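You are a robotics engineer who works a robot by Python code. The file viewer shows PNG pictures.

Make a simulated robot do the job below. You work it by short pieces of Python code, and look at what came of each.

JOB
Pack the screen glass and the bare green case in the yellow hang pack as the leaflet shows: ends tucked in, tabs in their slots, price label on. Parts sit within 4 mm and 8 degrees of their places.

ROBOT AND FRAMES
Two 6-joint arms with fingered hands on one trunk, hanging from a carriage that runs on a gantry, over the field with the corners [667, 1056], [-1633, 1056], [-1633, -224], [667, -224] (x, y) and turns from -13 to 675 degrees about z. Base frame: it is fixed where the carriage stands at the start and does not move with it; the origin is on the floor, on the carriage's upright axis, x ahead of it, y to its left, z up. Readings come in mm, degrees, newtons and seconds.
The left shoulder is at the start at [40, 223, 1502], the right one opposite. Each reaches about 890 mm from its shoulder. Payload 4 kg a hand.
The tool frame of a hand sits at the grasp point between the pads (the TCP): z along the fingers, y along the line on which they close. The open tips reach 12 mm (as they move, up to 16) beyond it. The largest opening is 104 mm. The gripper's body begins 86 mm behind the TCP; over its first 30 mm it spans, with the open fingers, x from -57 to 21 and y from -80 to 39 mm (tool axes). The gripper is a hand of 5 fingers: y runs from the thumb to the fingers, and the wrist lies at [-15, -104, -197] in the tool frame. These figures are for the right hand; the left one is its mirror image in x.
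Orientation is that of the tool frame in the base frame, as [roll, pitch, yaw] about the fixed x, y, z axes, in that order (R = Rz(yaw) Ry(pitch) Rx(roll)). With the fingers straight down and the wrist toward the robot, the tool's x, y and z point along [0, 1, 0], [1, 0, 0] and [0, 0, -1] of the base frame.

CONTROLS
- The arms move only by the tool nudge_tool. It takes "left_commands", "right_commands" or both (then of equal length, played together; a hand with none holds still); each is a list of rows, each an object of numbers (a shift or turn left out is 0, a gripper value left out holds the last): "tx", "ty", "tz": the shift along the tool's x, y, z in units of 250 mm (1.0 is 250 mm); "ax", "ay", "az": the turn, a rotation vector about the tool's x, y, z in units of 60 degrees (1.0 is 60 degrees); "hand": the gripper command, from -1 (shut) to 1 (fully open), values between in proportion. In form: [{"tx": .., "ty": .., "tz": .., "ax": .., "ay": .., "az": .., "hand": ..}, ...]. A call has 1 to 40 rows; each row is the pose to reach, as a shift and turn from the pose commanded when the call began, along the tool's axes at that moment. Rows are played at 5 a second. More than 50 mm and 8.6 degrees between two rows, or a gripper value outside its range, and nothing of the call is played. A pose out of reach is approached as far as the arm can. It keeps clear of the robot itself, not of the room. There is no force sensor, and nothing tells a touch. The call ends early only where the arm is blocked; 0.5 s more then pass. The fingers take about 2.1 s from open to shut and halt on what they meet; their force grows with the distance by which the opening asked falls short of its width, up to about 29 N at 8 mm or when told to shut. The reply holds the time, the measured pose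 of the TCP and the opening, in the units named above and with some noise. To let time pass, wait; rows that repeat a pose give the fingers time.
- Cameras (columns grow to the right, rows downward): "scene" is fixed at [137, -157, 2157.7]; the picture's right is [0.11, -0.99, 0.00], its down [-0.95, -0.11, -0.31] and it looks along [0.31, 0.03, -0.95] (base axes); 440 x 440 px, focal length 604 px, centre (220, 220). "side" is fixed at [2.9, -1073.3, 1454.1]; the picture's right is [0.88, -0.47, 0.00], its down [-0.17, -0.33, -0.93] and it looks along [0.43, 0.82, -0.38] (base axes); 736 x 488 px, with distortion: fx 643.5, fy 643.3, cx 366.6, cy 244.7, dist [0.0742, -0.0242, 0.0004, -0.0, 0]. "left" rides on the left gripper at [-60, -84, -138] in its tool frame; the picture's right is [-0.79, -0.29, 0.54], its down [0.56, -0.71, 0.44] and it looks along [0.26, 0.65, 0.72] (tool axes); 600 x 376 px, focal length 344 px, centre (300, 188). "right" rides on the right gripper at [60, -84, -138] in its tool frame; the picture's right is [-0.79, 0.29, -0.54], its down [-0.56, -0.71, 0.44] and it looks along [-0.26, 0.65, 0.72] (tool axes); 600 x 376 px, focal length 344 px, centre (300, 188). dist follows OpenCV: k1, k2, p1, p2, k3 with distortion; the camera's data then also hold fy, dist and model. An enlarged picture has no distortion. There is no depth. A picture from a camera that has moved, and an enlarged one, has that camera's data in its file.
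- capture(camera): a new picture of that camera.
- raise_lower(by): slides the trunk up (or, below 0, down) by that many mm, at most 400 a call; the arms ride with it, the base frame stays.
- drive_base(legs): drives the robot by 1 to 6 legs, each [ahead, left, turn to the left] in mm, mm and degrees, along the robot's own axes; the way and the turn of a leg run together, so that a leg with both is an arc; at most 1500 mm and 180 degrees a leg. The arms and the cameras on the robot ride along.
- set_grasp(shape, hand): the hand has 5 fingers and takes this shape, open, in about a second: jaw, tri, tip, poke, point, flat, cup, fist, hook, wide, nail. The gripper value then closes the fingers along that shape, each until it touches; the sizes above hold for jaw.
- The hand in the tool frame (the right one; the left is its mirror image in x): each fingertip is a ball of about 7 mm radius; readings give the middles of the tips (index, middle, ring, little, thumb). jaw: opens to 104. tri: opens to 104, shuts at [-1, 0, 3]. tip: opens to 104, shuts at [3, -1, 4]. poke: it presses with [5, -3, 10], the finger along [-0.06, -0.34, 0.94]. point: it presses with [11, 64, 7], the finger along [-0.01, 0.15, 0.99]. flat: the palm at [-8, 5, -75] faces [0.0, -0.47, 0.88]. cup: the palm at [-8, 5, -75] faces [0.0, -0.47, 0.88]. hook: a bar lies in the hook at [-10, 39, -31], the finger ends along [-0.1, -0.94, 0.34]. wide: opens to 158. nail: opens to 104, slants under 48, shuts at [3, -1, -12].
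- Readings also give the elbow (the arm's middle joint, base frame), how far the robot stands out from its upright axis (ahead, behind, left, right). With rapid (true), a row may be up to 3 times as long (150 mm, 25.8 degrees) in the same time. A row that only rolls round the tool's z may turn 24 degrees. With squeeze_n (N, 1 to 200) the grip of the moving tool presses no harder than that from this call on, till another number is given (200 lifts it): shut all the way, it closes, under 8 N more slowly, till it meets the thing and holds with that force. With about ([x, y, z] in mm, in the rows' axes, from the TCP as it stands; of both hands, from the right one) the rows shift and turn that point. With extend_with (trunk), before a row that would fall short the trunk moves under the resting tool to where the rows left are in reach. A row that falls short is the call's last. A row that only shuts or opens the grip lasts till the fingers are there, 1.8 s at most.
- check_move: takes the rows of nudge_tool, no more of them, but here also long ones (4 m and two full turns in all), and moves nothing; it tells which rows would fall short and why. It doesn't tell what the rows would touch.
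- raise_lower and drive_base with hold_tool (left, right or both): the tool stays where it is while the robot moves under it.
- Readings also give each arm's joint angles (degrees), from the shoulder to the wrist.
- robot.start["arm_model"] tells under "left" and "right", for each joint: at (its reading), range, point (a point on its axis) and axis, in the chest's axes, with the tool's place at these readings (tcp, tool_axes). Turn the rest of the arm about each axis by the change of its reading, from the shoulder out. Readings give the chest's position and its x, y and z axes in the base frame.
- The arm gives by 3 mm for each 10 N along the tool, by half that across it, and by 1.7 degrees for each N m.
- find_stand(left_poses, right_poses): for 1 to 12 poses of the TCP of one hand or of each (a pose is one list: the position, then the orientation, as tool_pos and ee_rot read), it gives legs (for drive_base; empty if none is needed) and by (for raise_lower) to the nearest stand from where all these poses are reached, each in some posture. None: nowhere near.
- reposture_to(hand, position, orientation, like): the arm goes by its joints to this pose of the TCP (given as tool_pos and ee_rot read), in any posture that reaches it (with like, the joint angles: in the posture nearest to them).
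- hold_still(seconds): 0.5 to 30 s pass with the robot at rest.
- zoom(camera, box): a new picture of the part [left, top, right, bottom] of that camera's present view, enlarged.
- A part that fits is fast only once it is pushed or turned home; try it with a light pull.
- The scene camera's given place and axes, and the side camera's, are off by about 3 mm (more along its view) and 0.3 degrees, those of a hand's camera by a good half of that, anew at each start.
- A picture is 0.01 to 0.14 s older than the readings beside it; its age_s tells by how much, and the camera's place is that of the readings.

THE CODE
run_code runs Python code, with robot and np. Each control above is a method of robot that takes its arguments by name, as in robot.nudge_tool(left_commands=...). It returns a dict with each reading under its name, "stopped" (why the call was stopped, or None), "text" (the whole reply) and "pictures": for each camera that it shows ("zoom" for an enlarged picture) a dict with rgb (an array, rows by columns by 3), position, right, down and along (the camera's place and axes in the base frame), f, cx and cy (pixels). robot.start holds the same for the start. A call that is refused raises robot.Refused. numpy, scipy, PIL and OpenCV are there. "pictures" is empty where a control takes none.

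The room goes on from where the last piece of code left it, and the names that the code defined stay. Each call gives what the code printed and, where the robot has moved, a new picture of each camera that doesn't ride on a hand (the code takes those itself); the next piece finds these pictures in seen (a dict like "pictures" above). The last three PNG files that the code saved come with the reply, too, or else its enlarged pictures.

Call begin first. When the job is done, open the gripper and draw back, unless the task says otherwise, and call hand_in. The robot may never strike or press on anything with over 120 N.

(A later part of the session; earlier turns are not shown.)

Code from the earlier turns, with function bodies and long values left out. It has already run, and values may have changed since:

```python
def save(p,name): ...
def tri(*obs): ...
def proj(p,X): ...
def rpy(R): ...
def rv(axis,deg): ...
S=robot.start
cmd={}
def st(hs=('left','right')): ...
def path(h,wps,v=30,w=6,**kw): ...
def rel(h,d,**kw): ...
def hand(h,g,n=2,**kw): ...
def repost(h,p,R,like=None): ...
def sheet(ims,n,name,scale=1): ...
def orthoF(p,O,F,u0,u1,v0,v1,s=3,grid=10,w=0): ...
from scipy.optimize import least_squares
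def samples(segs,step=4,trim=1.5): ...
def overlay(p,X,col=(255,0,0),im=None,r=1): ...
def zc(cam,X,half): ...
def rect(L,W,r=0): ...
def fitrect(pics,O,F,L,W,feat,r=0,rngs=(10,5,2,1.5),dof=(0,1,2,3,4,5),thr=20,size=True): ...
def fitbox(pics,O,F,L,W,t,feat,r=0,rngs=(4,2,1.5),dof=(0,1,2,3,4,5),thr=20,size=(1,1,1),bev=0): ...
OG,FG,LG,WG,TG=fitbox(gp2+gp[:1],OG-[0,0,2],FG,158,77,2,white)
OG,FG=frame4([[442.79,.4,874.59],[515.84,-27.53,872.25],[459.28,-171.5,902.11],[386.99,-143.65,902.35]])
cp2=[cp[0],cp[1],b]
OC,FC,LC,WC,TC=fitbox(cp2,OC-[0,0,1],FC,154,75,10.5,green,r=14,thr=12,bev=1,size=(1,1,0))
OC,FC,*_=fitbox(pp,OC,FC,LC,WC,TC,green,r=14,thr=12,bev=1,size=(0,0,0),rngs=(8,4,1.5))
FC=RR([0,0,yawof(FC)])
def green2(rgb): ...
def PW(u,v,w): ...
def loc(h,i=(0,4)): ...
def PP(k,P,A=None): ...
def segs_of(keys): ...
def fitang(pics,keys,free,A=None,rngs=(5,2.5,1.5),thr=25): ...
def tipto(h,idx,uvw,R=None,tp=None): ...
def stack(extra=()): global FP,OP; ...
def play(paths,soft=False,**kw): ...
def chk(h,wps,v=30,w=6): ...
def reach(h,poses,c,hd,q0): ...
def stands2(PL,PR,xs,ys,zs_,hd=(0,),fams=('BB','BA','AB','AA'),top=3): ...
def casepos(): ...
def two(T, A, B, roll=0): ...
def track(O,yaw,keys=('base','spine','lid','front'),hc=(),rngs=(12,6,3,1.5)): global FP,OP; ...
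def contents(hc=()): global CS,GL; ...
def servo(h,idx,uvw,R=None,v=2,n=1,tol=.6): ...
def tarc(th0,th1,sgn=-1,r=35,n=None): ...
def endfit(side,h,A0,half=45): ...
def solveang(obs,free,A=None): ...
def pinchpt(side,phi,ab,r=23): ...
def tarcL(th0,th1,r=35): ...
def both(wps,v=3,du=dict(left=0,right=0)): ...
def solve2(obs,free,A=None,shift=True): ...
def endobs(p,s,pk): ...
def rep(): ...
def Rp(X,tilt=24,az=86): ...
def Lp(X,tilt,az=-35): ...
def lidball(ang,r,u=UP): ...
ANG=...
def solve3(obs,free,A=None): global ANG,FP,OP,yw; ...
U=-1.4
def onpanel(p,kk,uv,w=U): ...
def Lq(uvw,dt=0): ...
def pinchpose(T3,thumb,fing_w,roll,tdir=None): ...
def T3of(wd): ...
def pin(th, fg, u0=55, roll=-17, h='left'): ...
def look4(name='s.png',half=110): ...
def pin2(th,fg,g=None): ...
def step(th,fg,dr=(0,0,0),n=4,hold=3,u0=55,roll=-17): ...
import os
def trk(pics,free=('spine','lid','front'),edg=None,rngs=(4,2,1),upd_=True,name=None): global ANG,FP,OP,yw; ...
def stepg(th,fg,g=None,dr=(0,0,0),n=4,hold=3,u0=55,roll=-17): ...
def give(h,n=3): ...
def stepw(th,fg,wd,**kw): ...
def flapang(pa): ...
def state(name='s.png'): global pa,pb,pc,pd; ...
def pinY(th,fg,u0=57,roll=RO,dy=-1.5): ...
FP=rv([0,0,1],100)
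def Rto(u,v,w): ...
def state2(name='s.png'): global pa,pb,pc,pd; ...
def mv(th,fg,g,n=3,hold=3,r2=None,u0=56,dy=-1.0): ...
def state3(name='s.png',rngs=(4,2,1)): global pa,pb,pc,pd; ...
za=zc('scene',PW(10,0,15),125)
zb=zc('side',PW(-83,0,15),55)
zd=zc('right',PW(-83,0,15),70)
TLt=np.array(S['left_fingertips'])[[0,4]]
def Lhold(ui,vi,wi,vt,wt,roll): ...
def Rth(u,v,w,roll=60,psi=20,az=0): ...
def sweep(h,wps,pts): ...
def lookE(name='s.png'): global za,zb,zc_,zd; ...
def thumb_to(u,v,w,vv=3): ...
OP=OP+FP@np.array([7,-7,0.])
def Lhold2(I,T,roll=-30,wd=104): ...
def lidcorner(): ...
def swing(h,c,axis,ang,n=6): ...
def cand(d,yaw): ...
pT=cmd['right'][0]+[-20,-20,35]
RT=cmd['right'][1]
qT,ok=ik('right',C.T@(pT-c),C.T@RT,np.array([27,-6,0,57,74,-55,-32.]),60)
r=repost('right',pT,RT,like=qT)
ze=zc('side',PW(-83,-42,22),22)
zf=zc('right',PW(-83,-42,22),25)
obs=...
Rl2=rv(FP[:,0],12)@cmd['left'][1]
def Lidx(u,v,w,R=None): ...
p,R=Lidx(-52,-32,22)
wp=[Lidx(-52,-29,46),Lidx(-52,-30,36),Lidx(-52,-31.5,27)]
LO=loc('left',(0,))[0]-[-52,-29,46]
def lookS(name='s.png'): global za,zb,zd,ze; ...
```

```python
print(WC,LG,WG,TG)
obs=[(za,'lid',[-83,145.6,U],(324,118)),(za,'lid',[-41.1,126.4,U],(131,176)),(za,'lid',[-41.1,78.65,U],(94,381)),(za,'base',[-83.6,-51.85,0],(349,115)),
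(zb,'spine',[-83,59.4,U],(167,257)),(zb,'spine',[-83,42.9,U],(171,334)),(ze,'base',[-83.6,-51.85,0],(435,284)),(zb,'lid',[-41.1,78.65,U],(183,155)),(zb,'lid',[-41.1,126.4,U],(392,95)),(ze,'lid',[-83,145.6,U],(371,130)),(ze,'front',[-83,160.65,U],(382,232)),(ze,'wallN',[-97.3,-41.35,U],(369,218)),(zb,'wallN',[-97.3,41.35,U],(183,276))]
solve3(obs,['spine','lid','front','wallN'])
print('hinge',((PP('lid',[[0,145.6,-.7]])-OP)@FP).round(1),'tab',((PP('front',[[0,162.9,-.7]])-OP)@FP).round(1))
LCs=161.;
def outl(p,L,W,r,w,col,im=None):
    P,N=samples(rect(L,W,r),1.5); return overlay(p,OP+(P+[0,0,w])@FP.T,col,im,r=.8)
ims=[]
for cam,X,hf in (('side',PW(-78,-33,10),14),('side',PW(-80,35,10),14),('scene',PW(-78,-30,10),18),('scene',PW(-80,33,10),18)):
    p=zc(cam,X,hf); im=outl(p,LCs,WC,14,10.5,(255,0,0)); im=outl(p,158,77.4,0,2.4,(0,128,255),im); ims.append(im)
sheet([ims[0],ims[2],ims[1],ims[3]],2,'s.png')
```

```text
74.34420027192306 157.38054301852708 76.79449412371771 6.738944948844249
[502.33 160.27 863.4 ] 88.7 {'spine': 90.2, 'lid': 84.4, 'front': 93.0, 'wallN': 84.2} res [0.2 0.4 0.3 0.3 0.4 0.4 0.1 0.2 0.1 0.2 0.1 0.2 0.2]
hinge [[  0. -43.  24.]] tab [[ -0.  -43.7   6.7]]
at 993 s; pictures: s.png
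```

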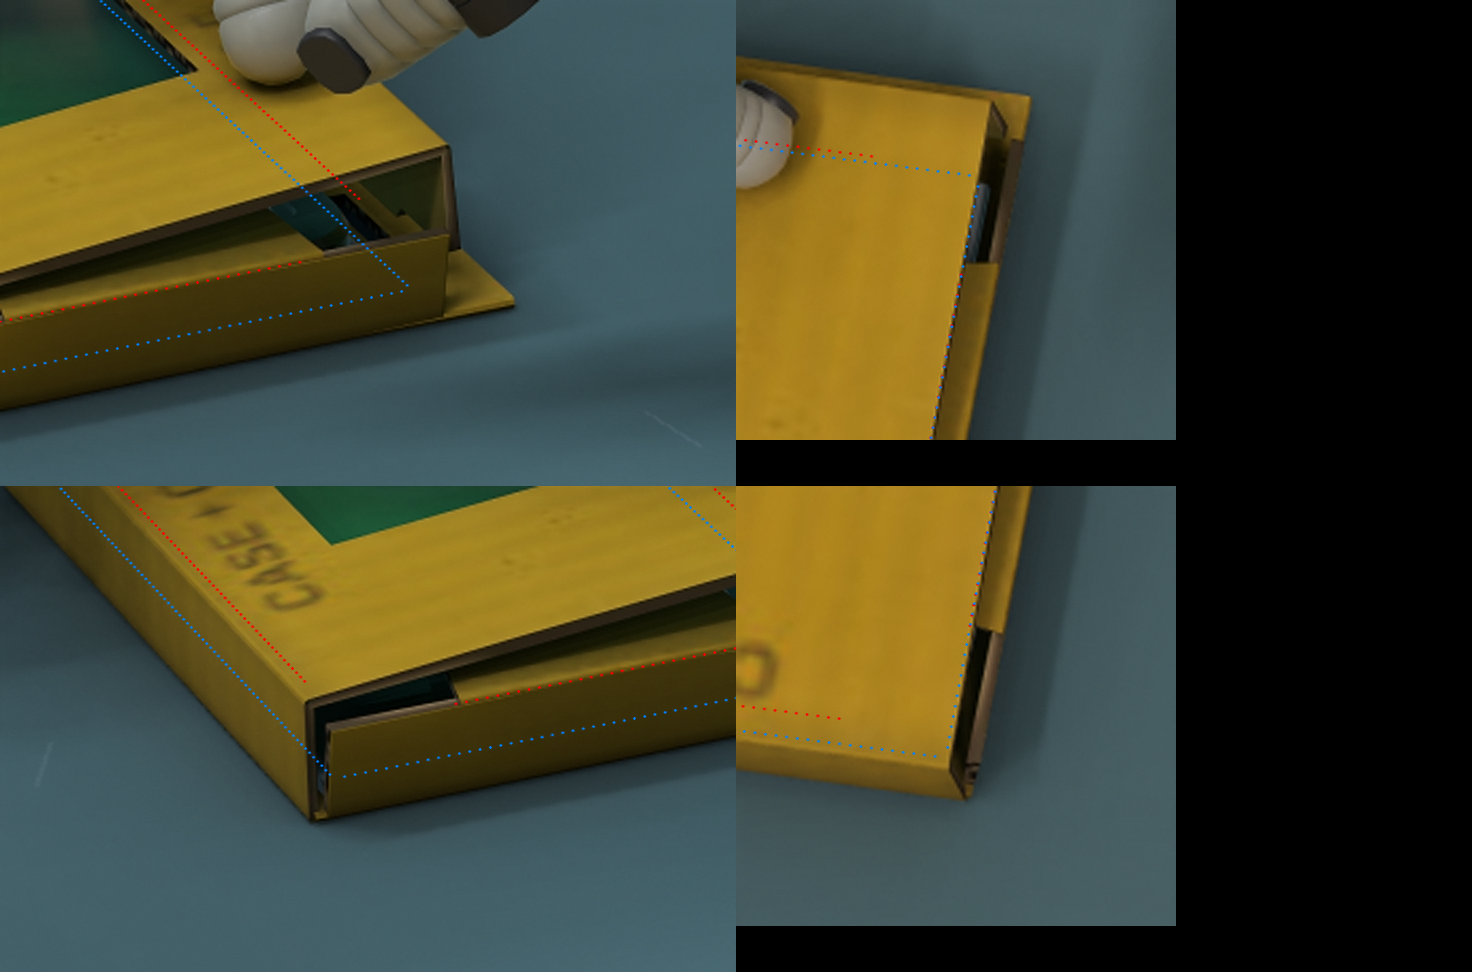

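```python
def ispic(v): return isinstance(v,dict) and 'rgb' in v and 'position' in v
for k,v in list(globals().items()):
    if ispic(v): print(k,v.get('cam'),v['rgb'].shape,round(v['f']),np.round(v['position']),np.round(v['position']+v['along']*(864-v['position'][2])/v['along'][2]))
    elif isinstance(v,(list,tuple)) and len(v) and all(ispic(x) for x in v): print(k,'list',[(x.get('cam'),round(x['f']),np.round(x['position']+x['along']*(864-x['position'][2])/x['along'][2])[:2].tolist()) for x in v])
    elif isinstance(v,dict) and len(v) and k!='seen' and all(ispic(x) for x in v.values()): print(k,'dict',[(kk,round(x['f']),np.round(x['position']+x['along']*(864-x['position'][2])/x['along'][2])[:2].tolist()) for kk,x in v.items()])
print(OC,rpy(FC),OG,rpy(FG)); print(sorted(os.listdir('.'))[:60])
```

```text
p scene (440, 440, 3) 9671 [ 139. -157. 2157.] [ 551. -101.  864.]
zs scene (440, 440, 3) 1266 [ 137. -157. 2158.] [ 554. -110.  864.]
zd right (376, 600, 3) 971 [ 484.  -82. 1043.] [754. 281. 864.]
a scene (440, 440, 3) 2094 [ 139. -157. 2157.] [ 551. -101.  864.]
b side (486, 736, 3) 2486 [    3. -1071.  1453.] [685. 227. 864.]
z0 scene (440, 440, 3) 917 [ 137. -157. 2158.] [ 554. -110.  864.]
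ref_scene scene (440, 440, 3) 604 [ 137. -157. 2158.] [ 554. -110.  864.]
ref_side None (488, 736, 3) 644 [    3. -1073.  1454.] [684. 217. 864.]
CAL list [('right', 648, [644.0, -132.0]), ('left', 742, [645.0, 130.0]), ('right', 466, [693.0, -273.0]), ('right', 446, [673.0, 2.0]), ('right', 501, [579.0, -23.0]), ('right', 344, [703.0, -266.0]), ('left', 514, [667.0, -94.0]), ('left', 562, [580.0, -96.0]), ('scene', 3204, [554.0, -110.0]), ('scene', 3204, [554.0, -110.0]), ('scene', 3283, [554.0, -110.0]), ('scene', 3204, [554.0, -110.0]), ('scene', 3283, [554.0, -110.0]), ('side', 2707, [684.0, 217.0])]
ps side (486, 736, 3) 4889 [    3. -1071.  1453.] [685. 227. 864.]
pics list [('left', 1139, [408.0, 166.0]), ('side', 7115, [685.0, 227.0]), ('scene', 4836, [551.0, -101.0])]
p1 list [('left', 1133, [407.0, 167.0]), ('side', 7115, [685.0, 227.0]), ('scene', 4836, [551.0, -101.0])]
gp list [('side', 4237, [685.0, 227.0]), ('scene', 3057, [551.0, -101.0]), ('right', 716, [600.0, -128.0])]
cp list [('side', 4168, [685.0, 227.0]), ('scene', 2988, [551.0, -101.0]), ('right', 344, [503.0, -287.0])]
gp2 list [('right', 344, [600.0, -128.0]), ('right', 747, [503.0, -287.0]), ('scene', 3057, [551.0, -101.0])]
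cp2 list [('side', 4168, [685.0, 227.0]), ('scene', 2988, [551.0, -101.0]), ('right', 696, [710.0, -205.0])]
pp list [('side', 4895, [685.0, 227.0]), ('right', 344, [516.0, 148.0]), ('scene', 2686, [551.0, -101.0])]
c2 scene (440, 440, 3) 2955 [ 139. -157. 2157.] [ 551. -101.  864.]
pics2 list [('left', 1133, [408.0, 166.0]), ('side', 7115, [685.0, 227.0]), ('scene', 4836, [551.0, -101.0])]
ps2 side (486, 736, 3) 9213 [    3. -1071.  1453.] [685. 227. 864.]
pa scene (440, 440, 3) 2660 [ 139. -157. 2157.] [ 551. -101.  864.]
pb side (486, 736, 3) 3133 [    3. -1071.  1453.] [685. 227. 864.]
pc left (376, 600, 3) 634 [ 393.  146. 1006.] [553. 209. 864.]
pr right (376, 600, 3) 702 [400. -33. 974.] [532. 395. 864.]
pl2 left (376, 600, 3) 835 [370. 395. 997.] [ 609. -101.  864.]
pr2 right (376, 600, 3) 855 [ 404.  -84. 1000.] [570. 460. 864.]
pd right (376, 600, 3) 500 [415. -96. 955.] [532. 138. 864.]
za scene (440, 440, 3) 5910 [ 139. -157. 2157.] [ 551. -101.  864.]
zb side (486, 736, 3) 6655 [    3. -1071.  1453.] [685. 227. 864.]
ze side (486, 736, 3) 10280 [    3. -1071.  1453.] [685. 227. 864.]
zf right (376, 600, 3) 1574 [ 483.  -81. 1043.] [753. 279. 864.]
zc_ left (376, 600, 3) 728 [ 406.  182. 1013.] [574.  90. 864.]
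z1 scene (440, 440, 3) 9671 [ 139. -157. 2157.] [ 551. -101.  864.]
z2 scene (440, 440, 3) 9671 [ 139. -157. 2157.] [ 551. -101.  864.]
[ 622.95 -194.34  872.8 ] [  0.     0.   114.95] [451.23 -85.57 887.83] [ 0.88 10.56 68.69]
['.link', '.mark', '.new', '.shown', 'a.png', 'b.png', 'c.png', 'now.json', 'pics', 'printed.txt', 's.png', 't1.png']
at 993 s; pictures: none, as the robot has not moved
```

```python
sheet([orthoF(cp2[1],OC,FC,-90,90,-45,45,s=5,grid=10),orthoF(cp2[2],OC,FC,-90,90,-45,45,s=5,grid=10)],1,'s.png')
```

```text
at 993 s; pictures: s.png
```

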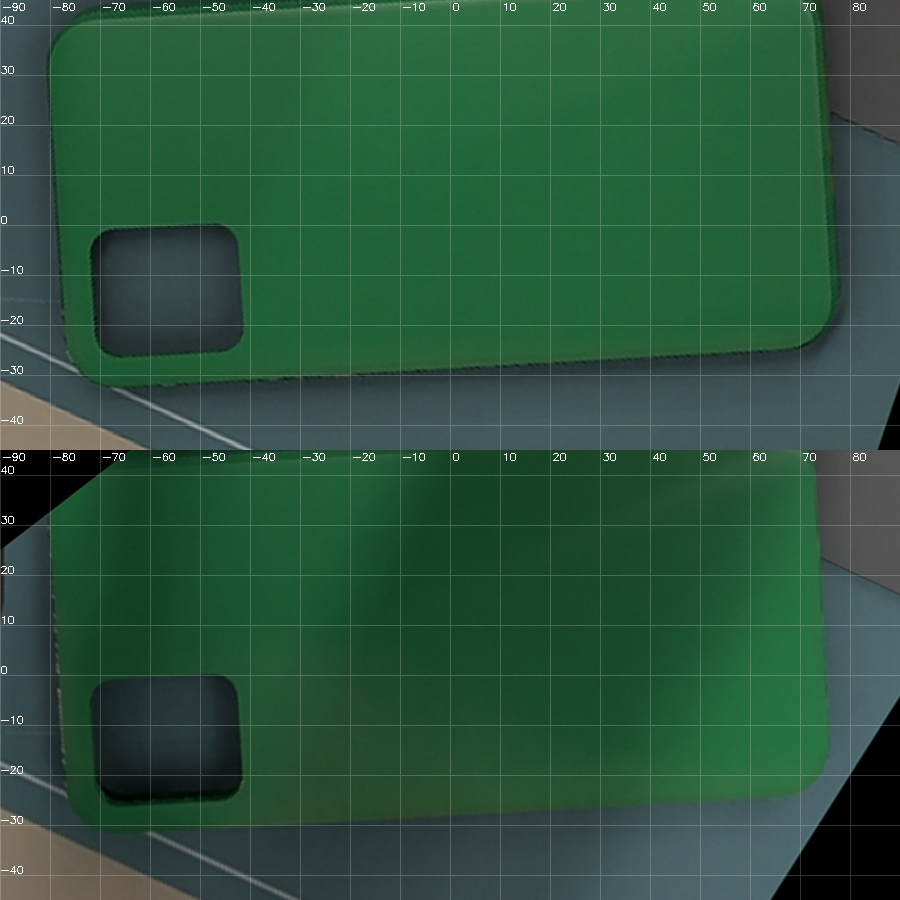

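```python
Fq=FC@rv([0,0,1],3); Oq=OC+FC@np.array([-2.5,9,0])
Oq,Fq,LCs,Wq,_=fitbox(cp2[:2],Oq,Fq,154,74.3,10,green2,r=12,thr=10,bev=1,size=(1,1,0),rngs=(4,2,1.5),dof=(0,1,5))
ng=lambda rgb:-green2(rgb)
Oh,Fh,Lh,Wh=fitrect([cp2[1]],Oq+Fq@np.array([-55.5,-19,0]),Fq,29.5,25.4,ng,r=5,rngs=(3,1.5),dof=(0,1),thr=10)
print('hole',(Oh-Oq)@Fq,Lh,Wh)
pw=zc('left',PW(-40,-15,11),35)
sheet([pw['rgb'],orthoF(pw,OP,FP,-75,0,-45,10,s=8,grid=5,w=11.5)],2,'s.png')
```

```text
box [ 616.46 -199.42  872.8 ] [  0.     0.   118.14] [154.87  74.74  10.  ] n [66, 118] / 118 med 0.13
rect [ 658.52 -240.05  872.8 ] [  0.     0.   118.14] 29.0 24.9 n [20] / 20 med 0.03
hole [-55.66 -17.93   0.  ] 28.974733563649995 24.92939655521465
at 995 s; pictures: s.png
```

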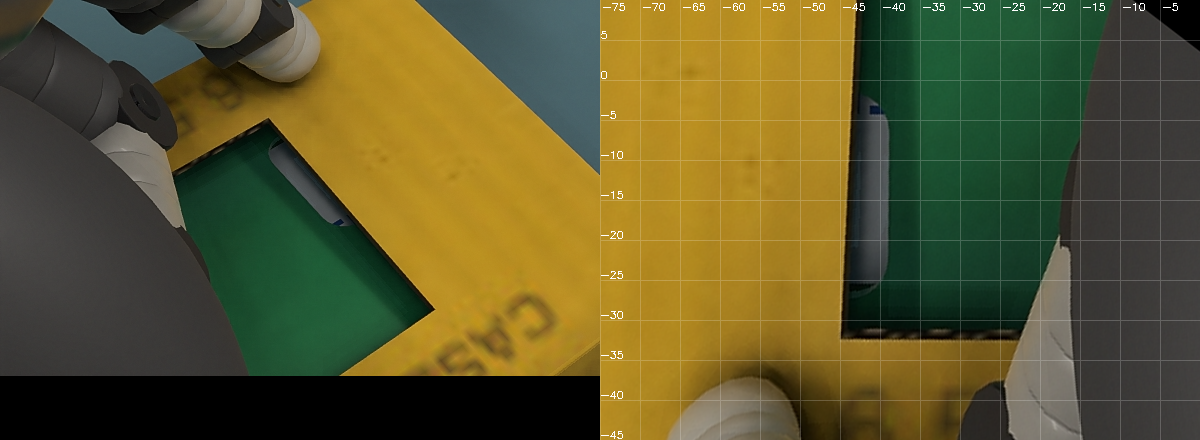

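```python
Xw=PP('lid',[[-41.1,126.4,U],[-41.1,78.65,U]]); print(proj(pw,Xw))
def shiftcam(p,X,uv):
    def fn(y):
        q=dict(p); q['position']=p['position']+y; return np.r_[(proj(q,X)-uv).ravel(),y*.3]
    y=least_squares(fn,np.zeros(3)).x; q=dict(p); q['position']=p['position']+y; print('cam shift',(y@FP).round(1),fn(y)[:-3].round(1)); return q
pw2=shiftcam(pw,Xw,np.array([[269,120],[434.5,309.5]]))
im=orthoF(pw2,OP,FP,-55,-20,-35,5,s=14,grid=5,w=11.5); im=np.clip(im.astype(float)*1.8,0,255).astype(np.uint8); save(im,'s.png')
```

```text
[[274.14 114.65]
 [444.11 305.43]]
cam shift [-0.5  1.5  2.6] [-0.7  0.4  0.6 -0.3]
at 995 s; pictures: s.png
```

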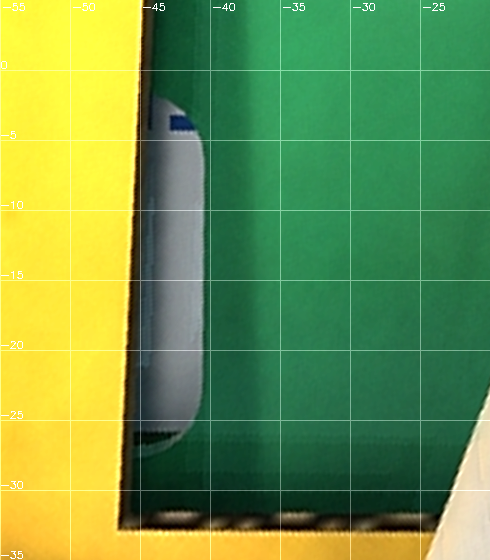

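```python
def idx_to(u,v,w,vv=3):
    e=np.array([u,v,w])-loc('left',(0,))[0]; rel('left',FP@e,v=vv)
rel('left',[0,0,20],v=5); idx_to(-4,5,46,8); idx_to(-4,5,22,4); hand('left',1,1)
print(loc('left',(0,1,4)))
def holepos(name=None):
    global pw
    pw=zc('left',PW(-40,-12,11),35); return pw
pw=holepos(); za=zc('scene',PW(-10,0,15),70); zb=zc('side',PW(-30,0,15),70); sheet([za['rgb'],zb['rgb'],pw['rgb']],2,'s.png')
```

```text
[[ -4.01   4.98  19.92]
 [ 58.38  48.74  51.17]
 [ 43.85 111.55  15.85]]
at 1003 s; pictures: scene, side, s.png
```

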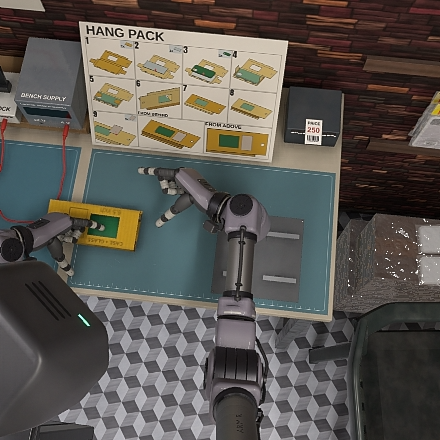

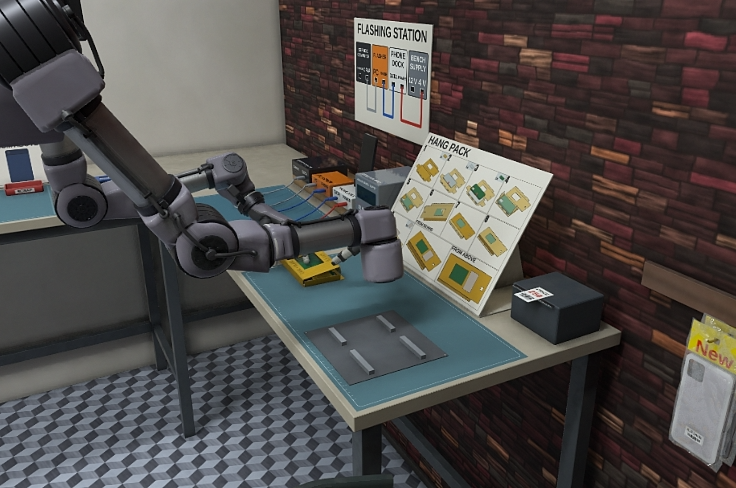

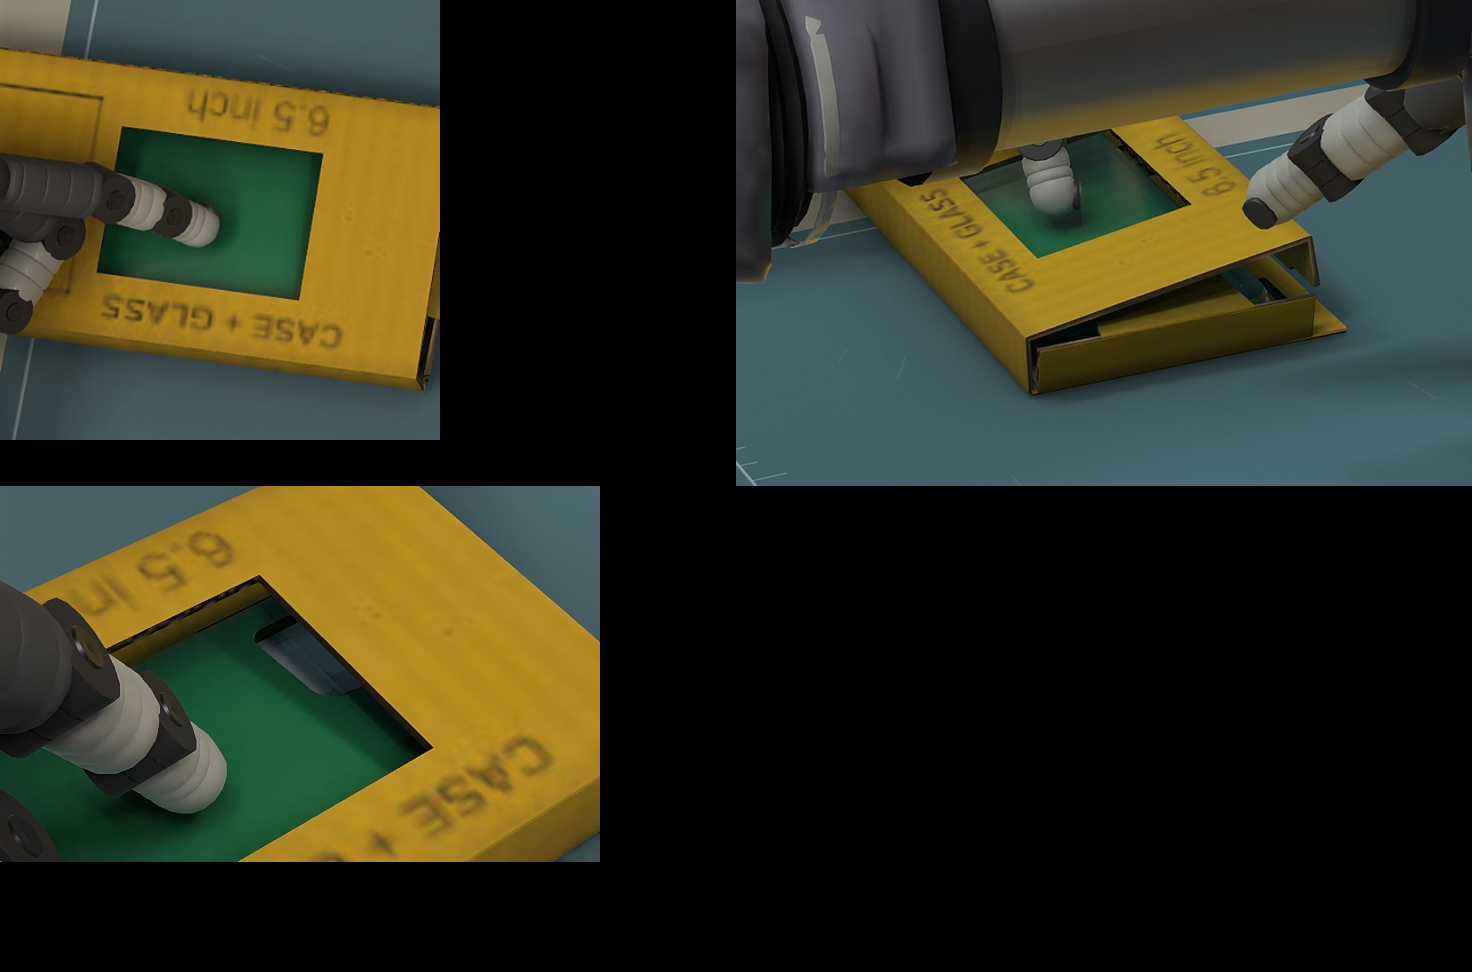

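```python
obs=[(za,'lid',[24.65,126.4,U],(122,126)),(za,'lid',[-41.1,126.4,U],(323,153)),(za,'lid',[-41.1,78.65,U],(299,300)),(za,'lid',[24.65,78.65,U],(97,272)),(za,'spine',[-83,42.9,U],(424,391)),
(zb,'spine',[-83,59.4,U],(289,339)),(zb,'spine',[-83,42.9,U],(293,395)),(zb,'base',[-83.6,-51.85,0],(611,330)),(zb,'lid',[-41.1,78.65,U],(301,258)),(zb,'lid',[-41.1,126.4,U],(455,205)),(zb,'lid',[-83,145.6,U],(576,237))]
solve3(obs,['spine','lid'])
def caseview(pw,uv,name):
    pw2=shiftcam(pw,PP('lid',[[-41.1,126.4,U],[-41.1,78.65,U]]),np.array(uv,float))
    im=orthoF(pw2,OP,FP,-60,0,-45,5,s=12,grid=5,w=11.5); im=np.clip(im.astype(float)*1.6,0,255).astype(np.uint8); save(im,name)
caseview(pw,[[259,89],[433,262]],'s.png')
```

```text
[503.07 160.16 863.4 ] 88.1 {'spine': 88.1, 'lid': 82.7} res [0.2 0.3 0.3 0.1 0.3 0.1 0.4 0.2 0.3 0.3 0.1]
cam shift [-2.4 -0.1 -0.3] [ 0.2 -0.1 -0.2  0. ]
at 1003 s; pictures: s.png
```

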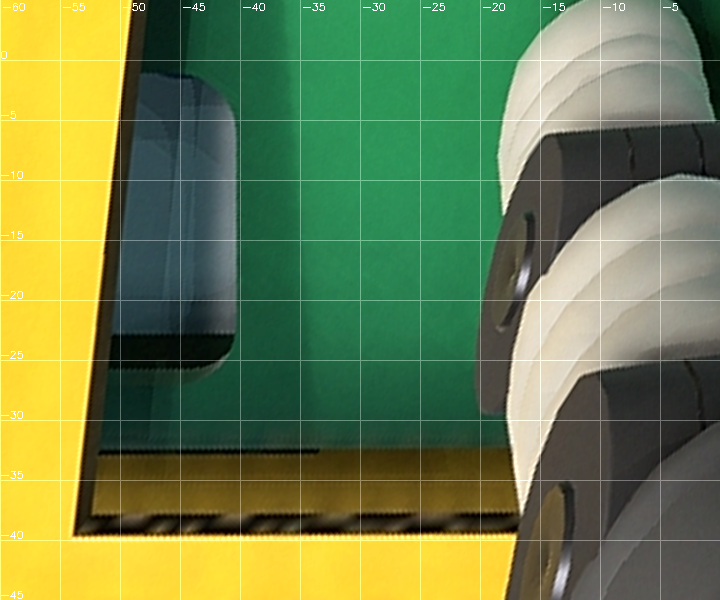

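```python
rel('left',[0,0,-3.8],v=1.3); hand('left',1,1); print(loc('left',(0,))); give('left',1)
rel('left',FP@np.array([-.5,-4.0,0]),v=.8); hand('left',1,1); print(loc('left',(0,)))
rel('left',[0,0,5],v=1.5); hand('left',1,1)
pw=holepos(); za=zc('scene',PW(-10,0,15),70); zb=zc('side',PW(-30,0,15),70); sheet([za['rgb'],zb['rgb'],pw['rgb']],2,'s.png')
```

```text
[[-3.08  5.81 16.74]]
left give uvw [ 0.9 -0.   0. ] rot uvw [ 0.15  0.01 -0.02] tips [[-3.0, 5.8, 16.7], [58.9, 50.2, 48.0], [43.8, 112.9, 12.7]] w 92.5
[[-4.76  3.16 16.31]]
at 1011 s; pictures: scene, side, s.png
```

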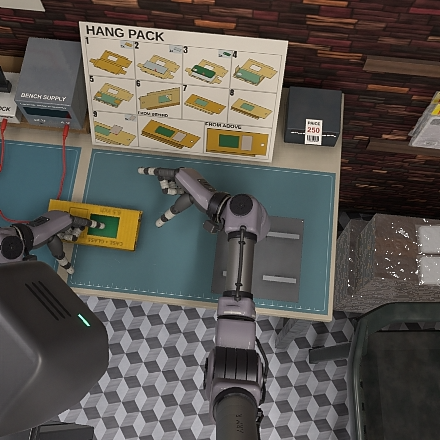

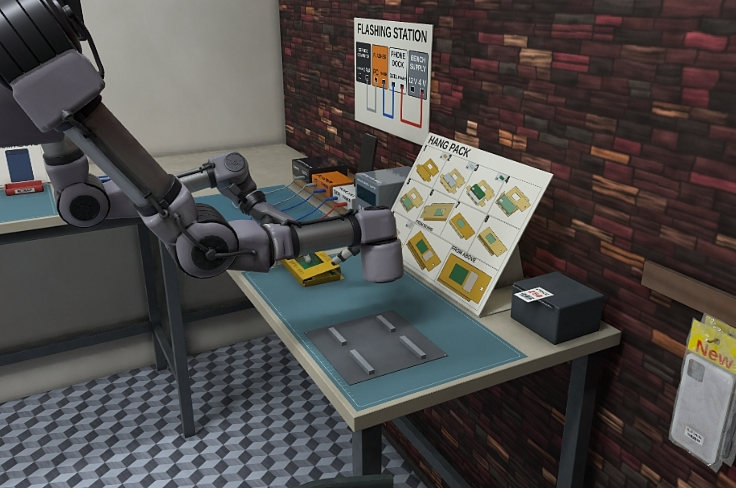

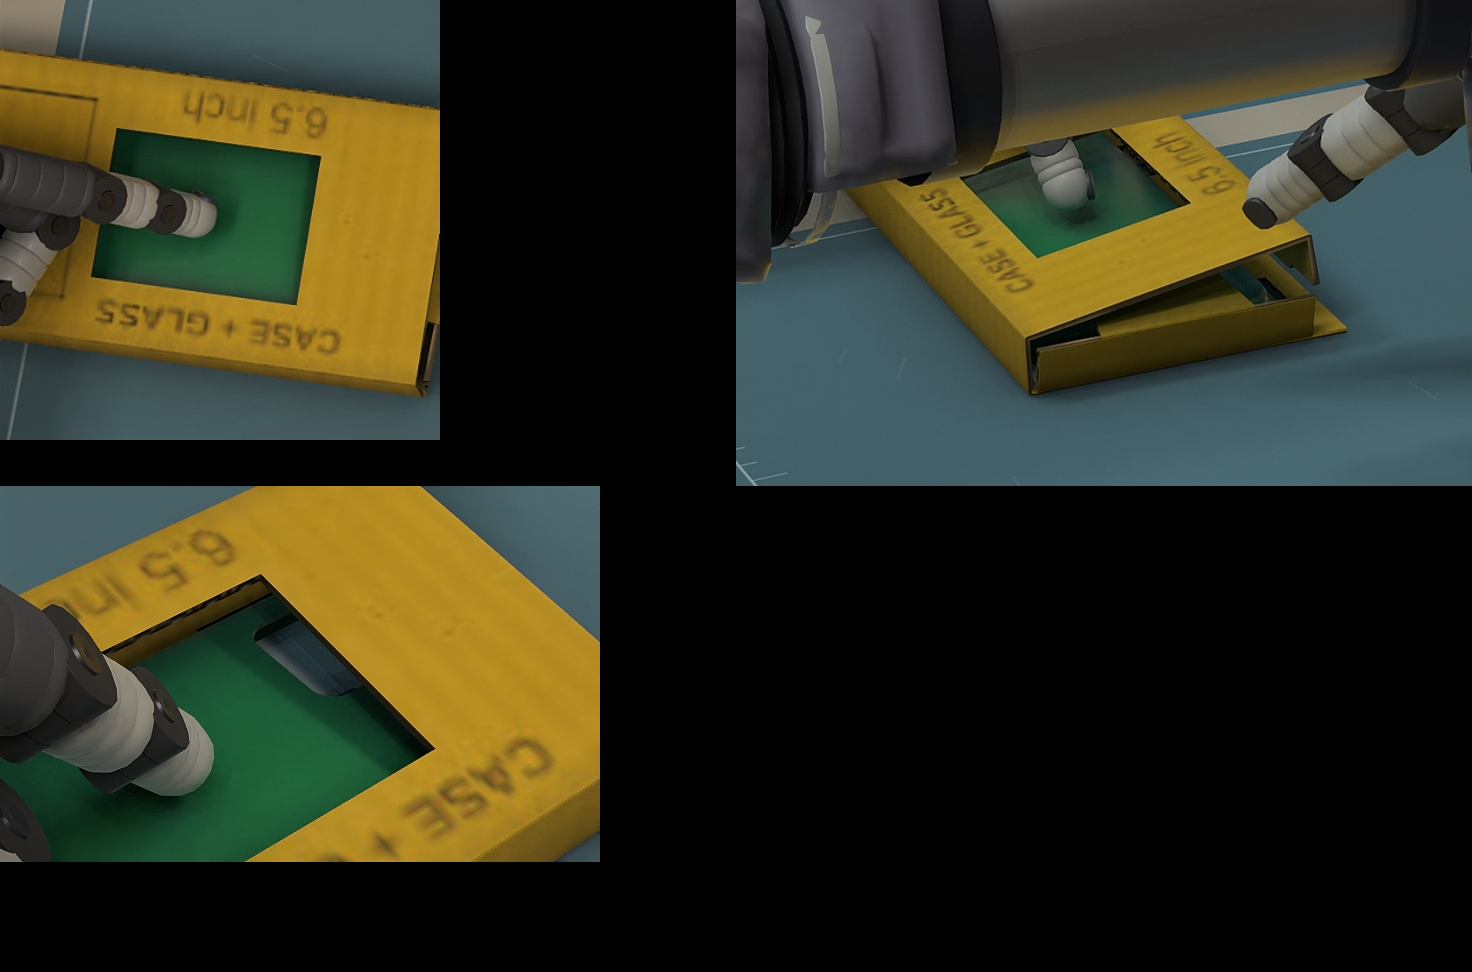

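```python
X,r=tri((za,196,216),(zb,328,187)); print(((X-OP)@FP).round(1),r,loc('left',(0,)))
pw2=shiftcam(pw,PP('lid',[[-41.1,126.4,U],[-41.1,78.65,U]]),np.array([[261,88],[435,263]],float))
X,r=tri((za,196,216),(zb,328,187),(pw2,178,274)); print(((X-OP)@FP).round(1),r)
```

```text
[-4.9  2.1 23.3] [0.7, 0.7] [[-5.13  1.71 21.36]]
cam shift [-1.9  0.3 -0.7] [-0.3  0.4  0.3 -0.4]
[-4.6  2.2 22.7] [1.0, 0.6, 0.7]
at 1011 s; pictures: none, as the robot has not moved
```

```python
rel('left',FP@np.array([.5,4.0,0]),v=2); rel('left',[0,0,-7],v=1.4); hand('left',1,1); give('left',1)
rel('left',FP@np.array([-.5,-4.2,0]),v=.8); hand('left',1,1); give('left',1)
rel('left',[0,0,7],v=1.4); hand('left',1,1)
pw=holepos(); za=zc('scene',PW(-10,0,15),70); zb=zc('side',PW(-30,0,15),70); sheet([za['rgb'],zb['rgb'],pw['rgb']],2,'s.png')
```

```text
left give uvw [-0.7 -1.1  1. ] rot uvw [-0.22  0.24 -0.16] tips [[-5.3, 4.2, 16.6], [57.4, 49.3, 46.9], [42.2, 111.8, 11.2]] w 91.8
left give uvw [-0.8 -1.4  4.2] rot uvw [-0.75  0.53 -0.29] tips [[-3.5, 8.3, 17.0], [57.0, 45.0, 50.0], [41.8, 107.2, 13.8]] w 92.5
at 1021 s; pictures: scene, side, s.png
```

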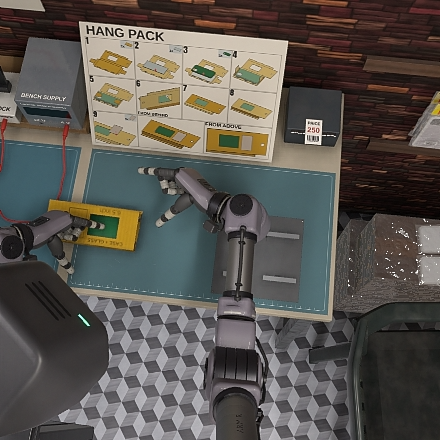

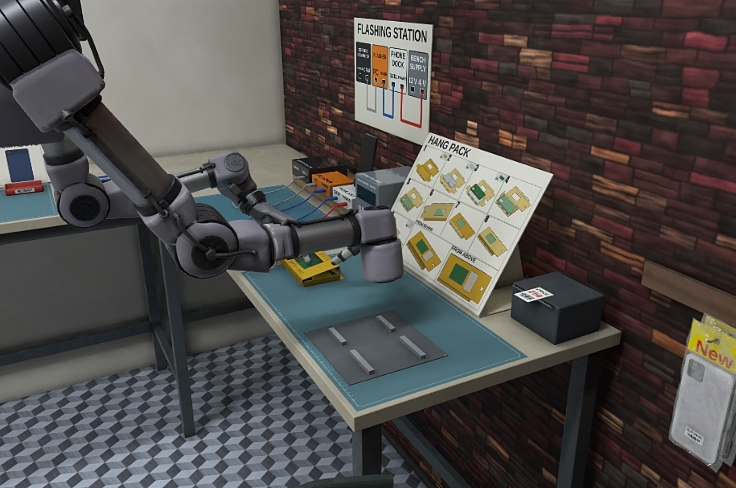

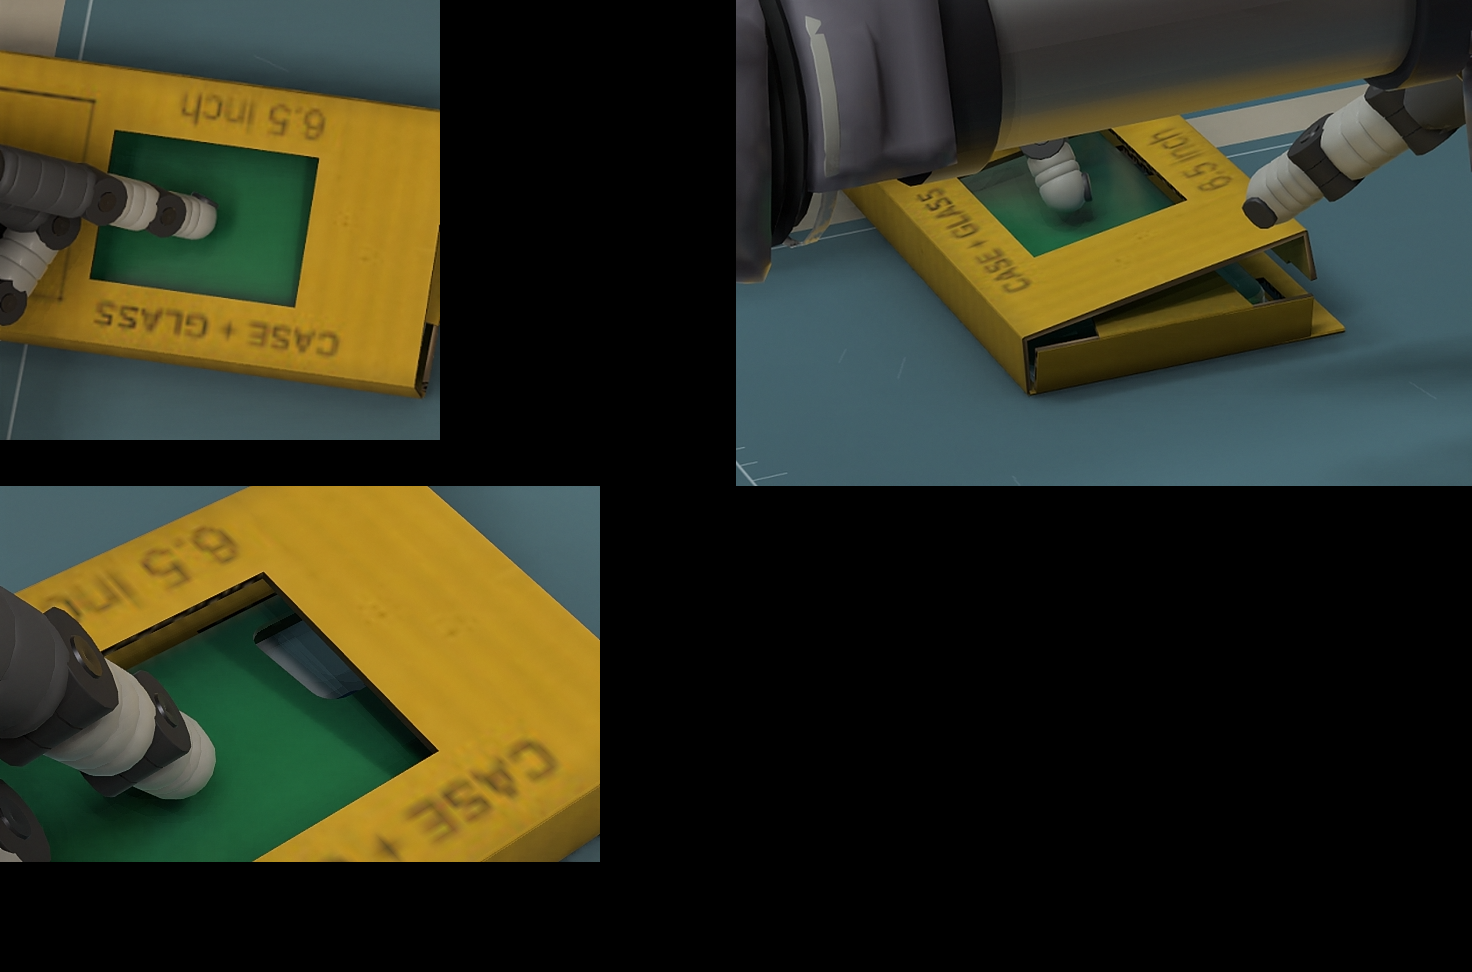

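```python
Rt=rv(FP[:,0],-5)@cmd['left'][1]
def Lth(u,v,w,R=None):
    R=Rt if R is None else R; return PW(u,v,w)-R@TLt[1],R
p,R=Lth(-4,6,16); print(((np.array(S['left_fingertips'])@R.T+p-OP)@FP).round(0))
wp=[(cmd['left'][0]+[0,0,30],None),Lth(-4,6,48),Lth(-4,6,24)]
if chk('left',wp+[Lth(-4,0,14)]):
    path('left',wp,v=10,w=3); hand('left',1,1); print(loc('left',(0,4)))
    za=zc('scene',PW(-10,0,15),70); zb=zc('side',PW(-30,0,15),70); pw=holepos(); sheet([za['rgb'],zb['rgb'],pw['rgb']],2,'s.png')
```

```text
[[ -49. -100.   30.]
 [  12.  -53.   57.]
 [  30.  -56.   56.]
 [  46.  -61.   54.]
 [  -4.    6.   17.]]
left margin 8.7 end q [ 20.  -2.   0.  76.  39. -65. -18.]
[[-50.12 -98.95  37.89]
 [ -3.89   5.51  25.23]]
at 1028 s; pictures: scene, side, s.png
```

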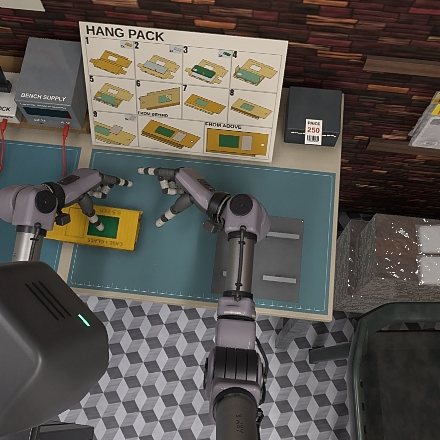

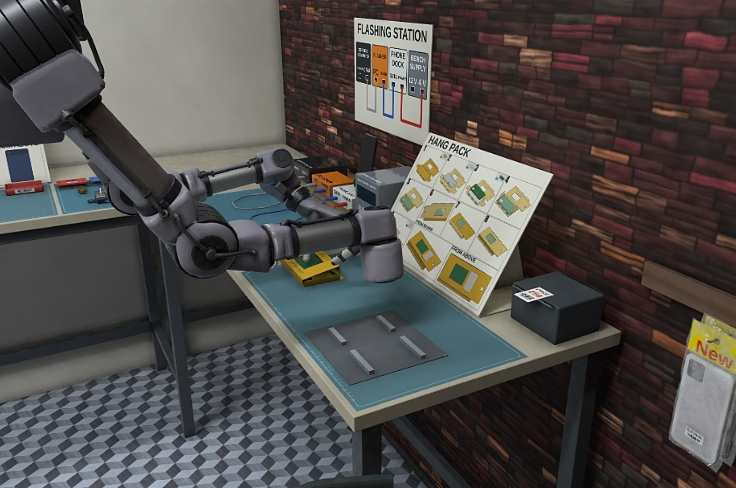

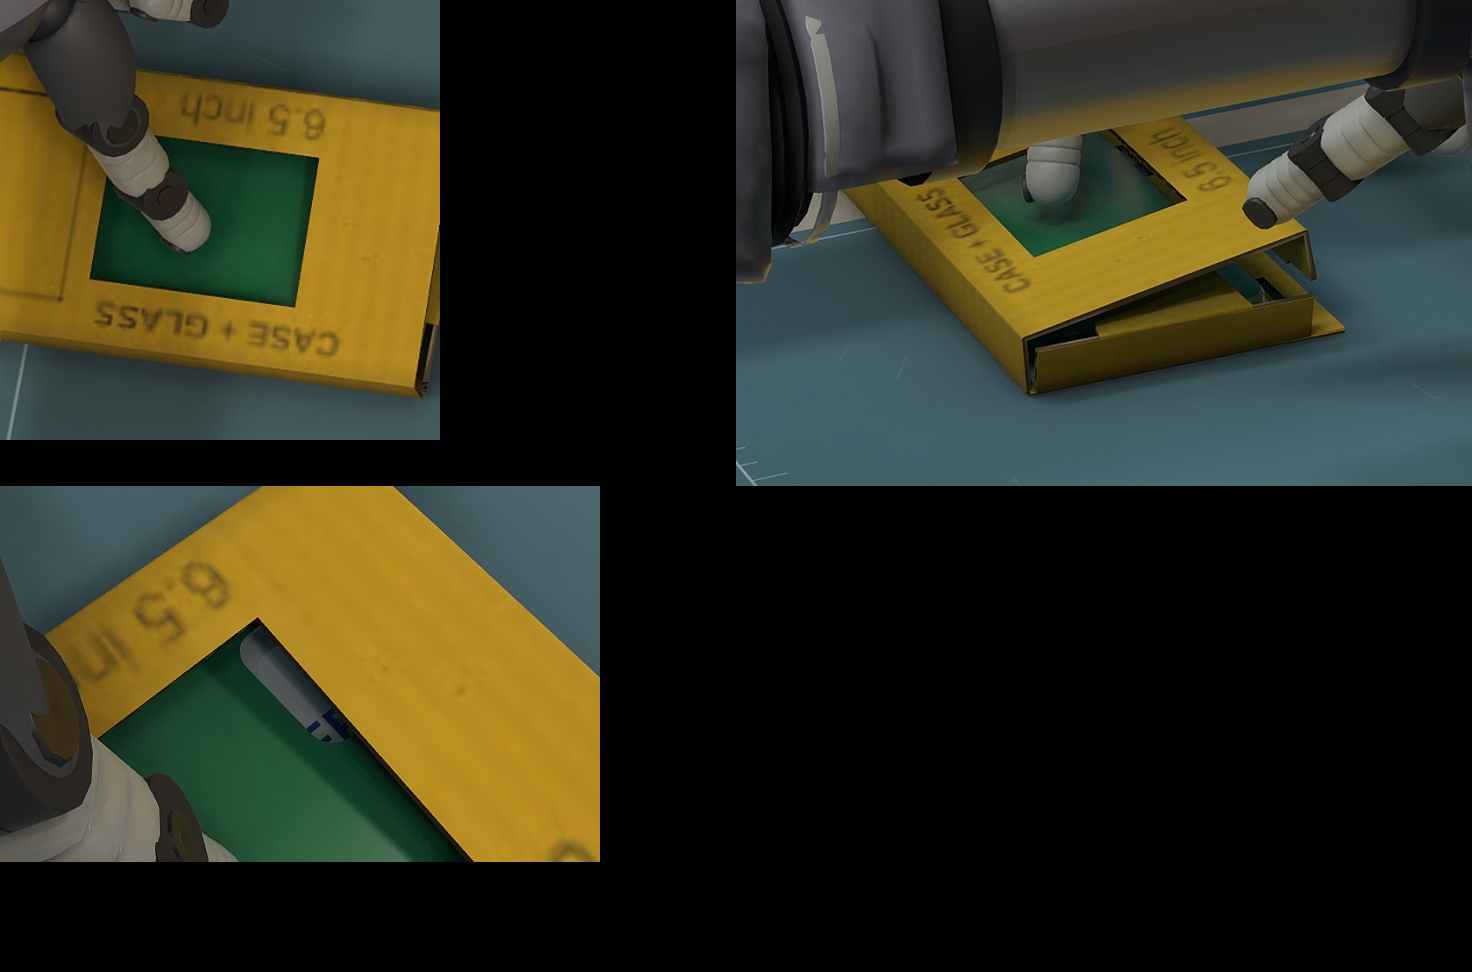

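```python
rel('left',[0,0,-10],v=1.5); hand('left',1,1); give('left',1)
w1=holepos(); s1=zc('side',PW(-78,-33,10),16)
rel('left',FP@np.array([-.5,-4.5,0]),v=.8); hand('left',1,1); give('left',1)
w2=holepos(); s2=zc('side',PW(-78,-33,10),16)
br=lambda p:np.clip(p['rgb']*1.5,0,255).astype(np.uint8)
sheet([br(w1),br(w2),br(s1),br(s2)],2,'s.png')
```

```text
left give uvw [-0.2 -1.   3.1] rot uvw [ 0.62 -0.15  0.11] tips [[-50.3, -99.5, 30.1], [11.3, -54.6, 58.5], [-4.1, 5.1, 19.0]] w 94.0
left give uvw [-1.  -0.4  2.3] rot uvw [ 0.86 -0.25  0.06] tips [[-51.6, -103.4, 29.0], [10.0, -58.7, 57.7], [-5.4, -0.2, 17.5]] w 94.6
at 1035 s; pictures: scene, side, s.png
```

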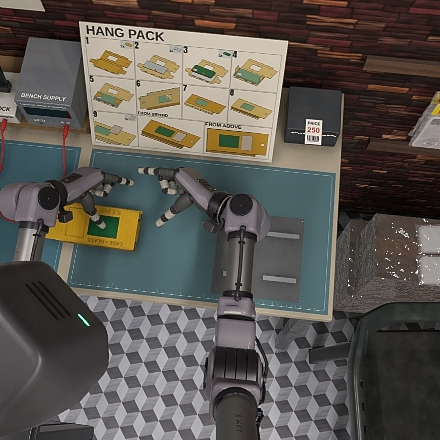

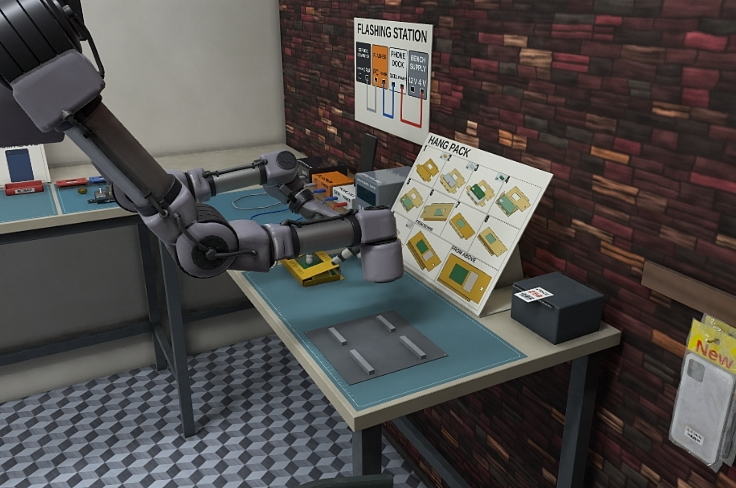

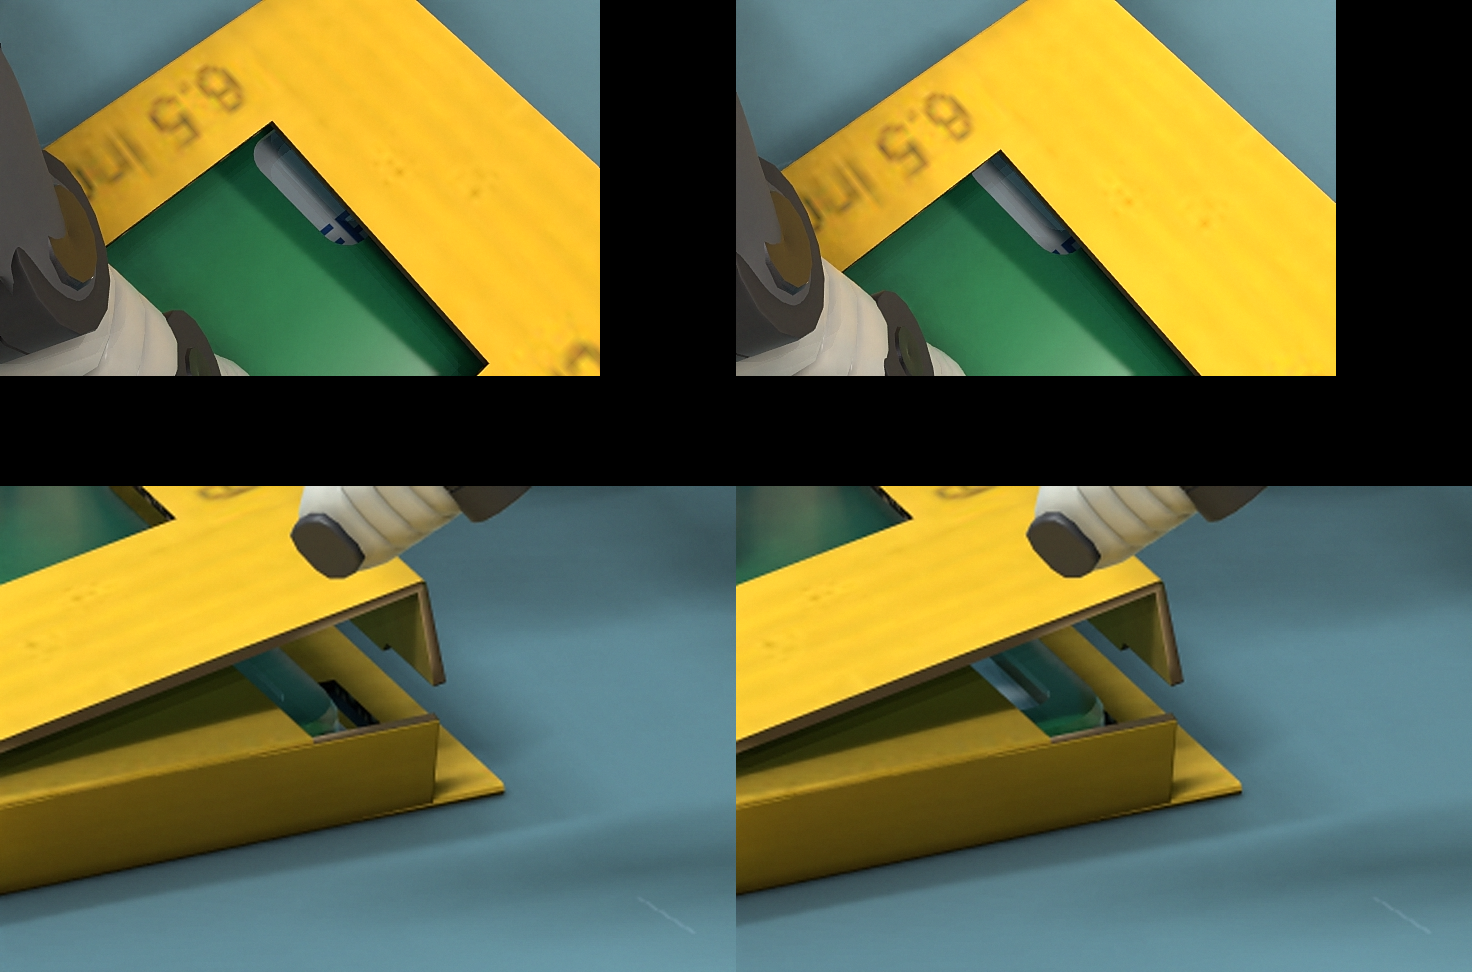

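```python
rel('left',[0,0,8],v=1.5); rel('left',[0,0,28],v=8)
path('left',[Lidx(-4,2,56),Lidx(-4,2,34)],v=12,w=3); hand('left',1,1)
pw=holepos(); za=zc('scene',PW(-10,0,15),70); zb=zc('side',PW(-30,0,15),70); sheet([za['rgb'],zb['rgb'],pw['rgb']],2,'s.png')
```

```text
at 1043 s; pictures: scene, side, s.png
```

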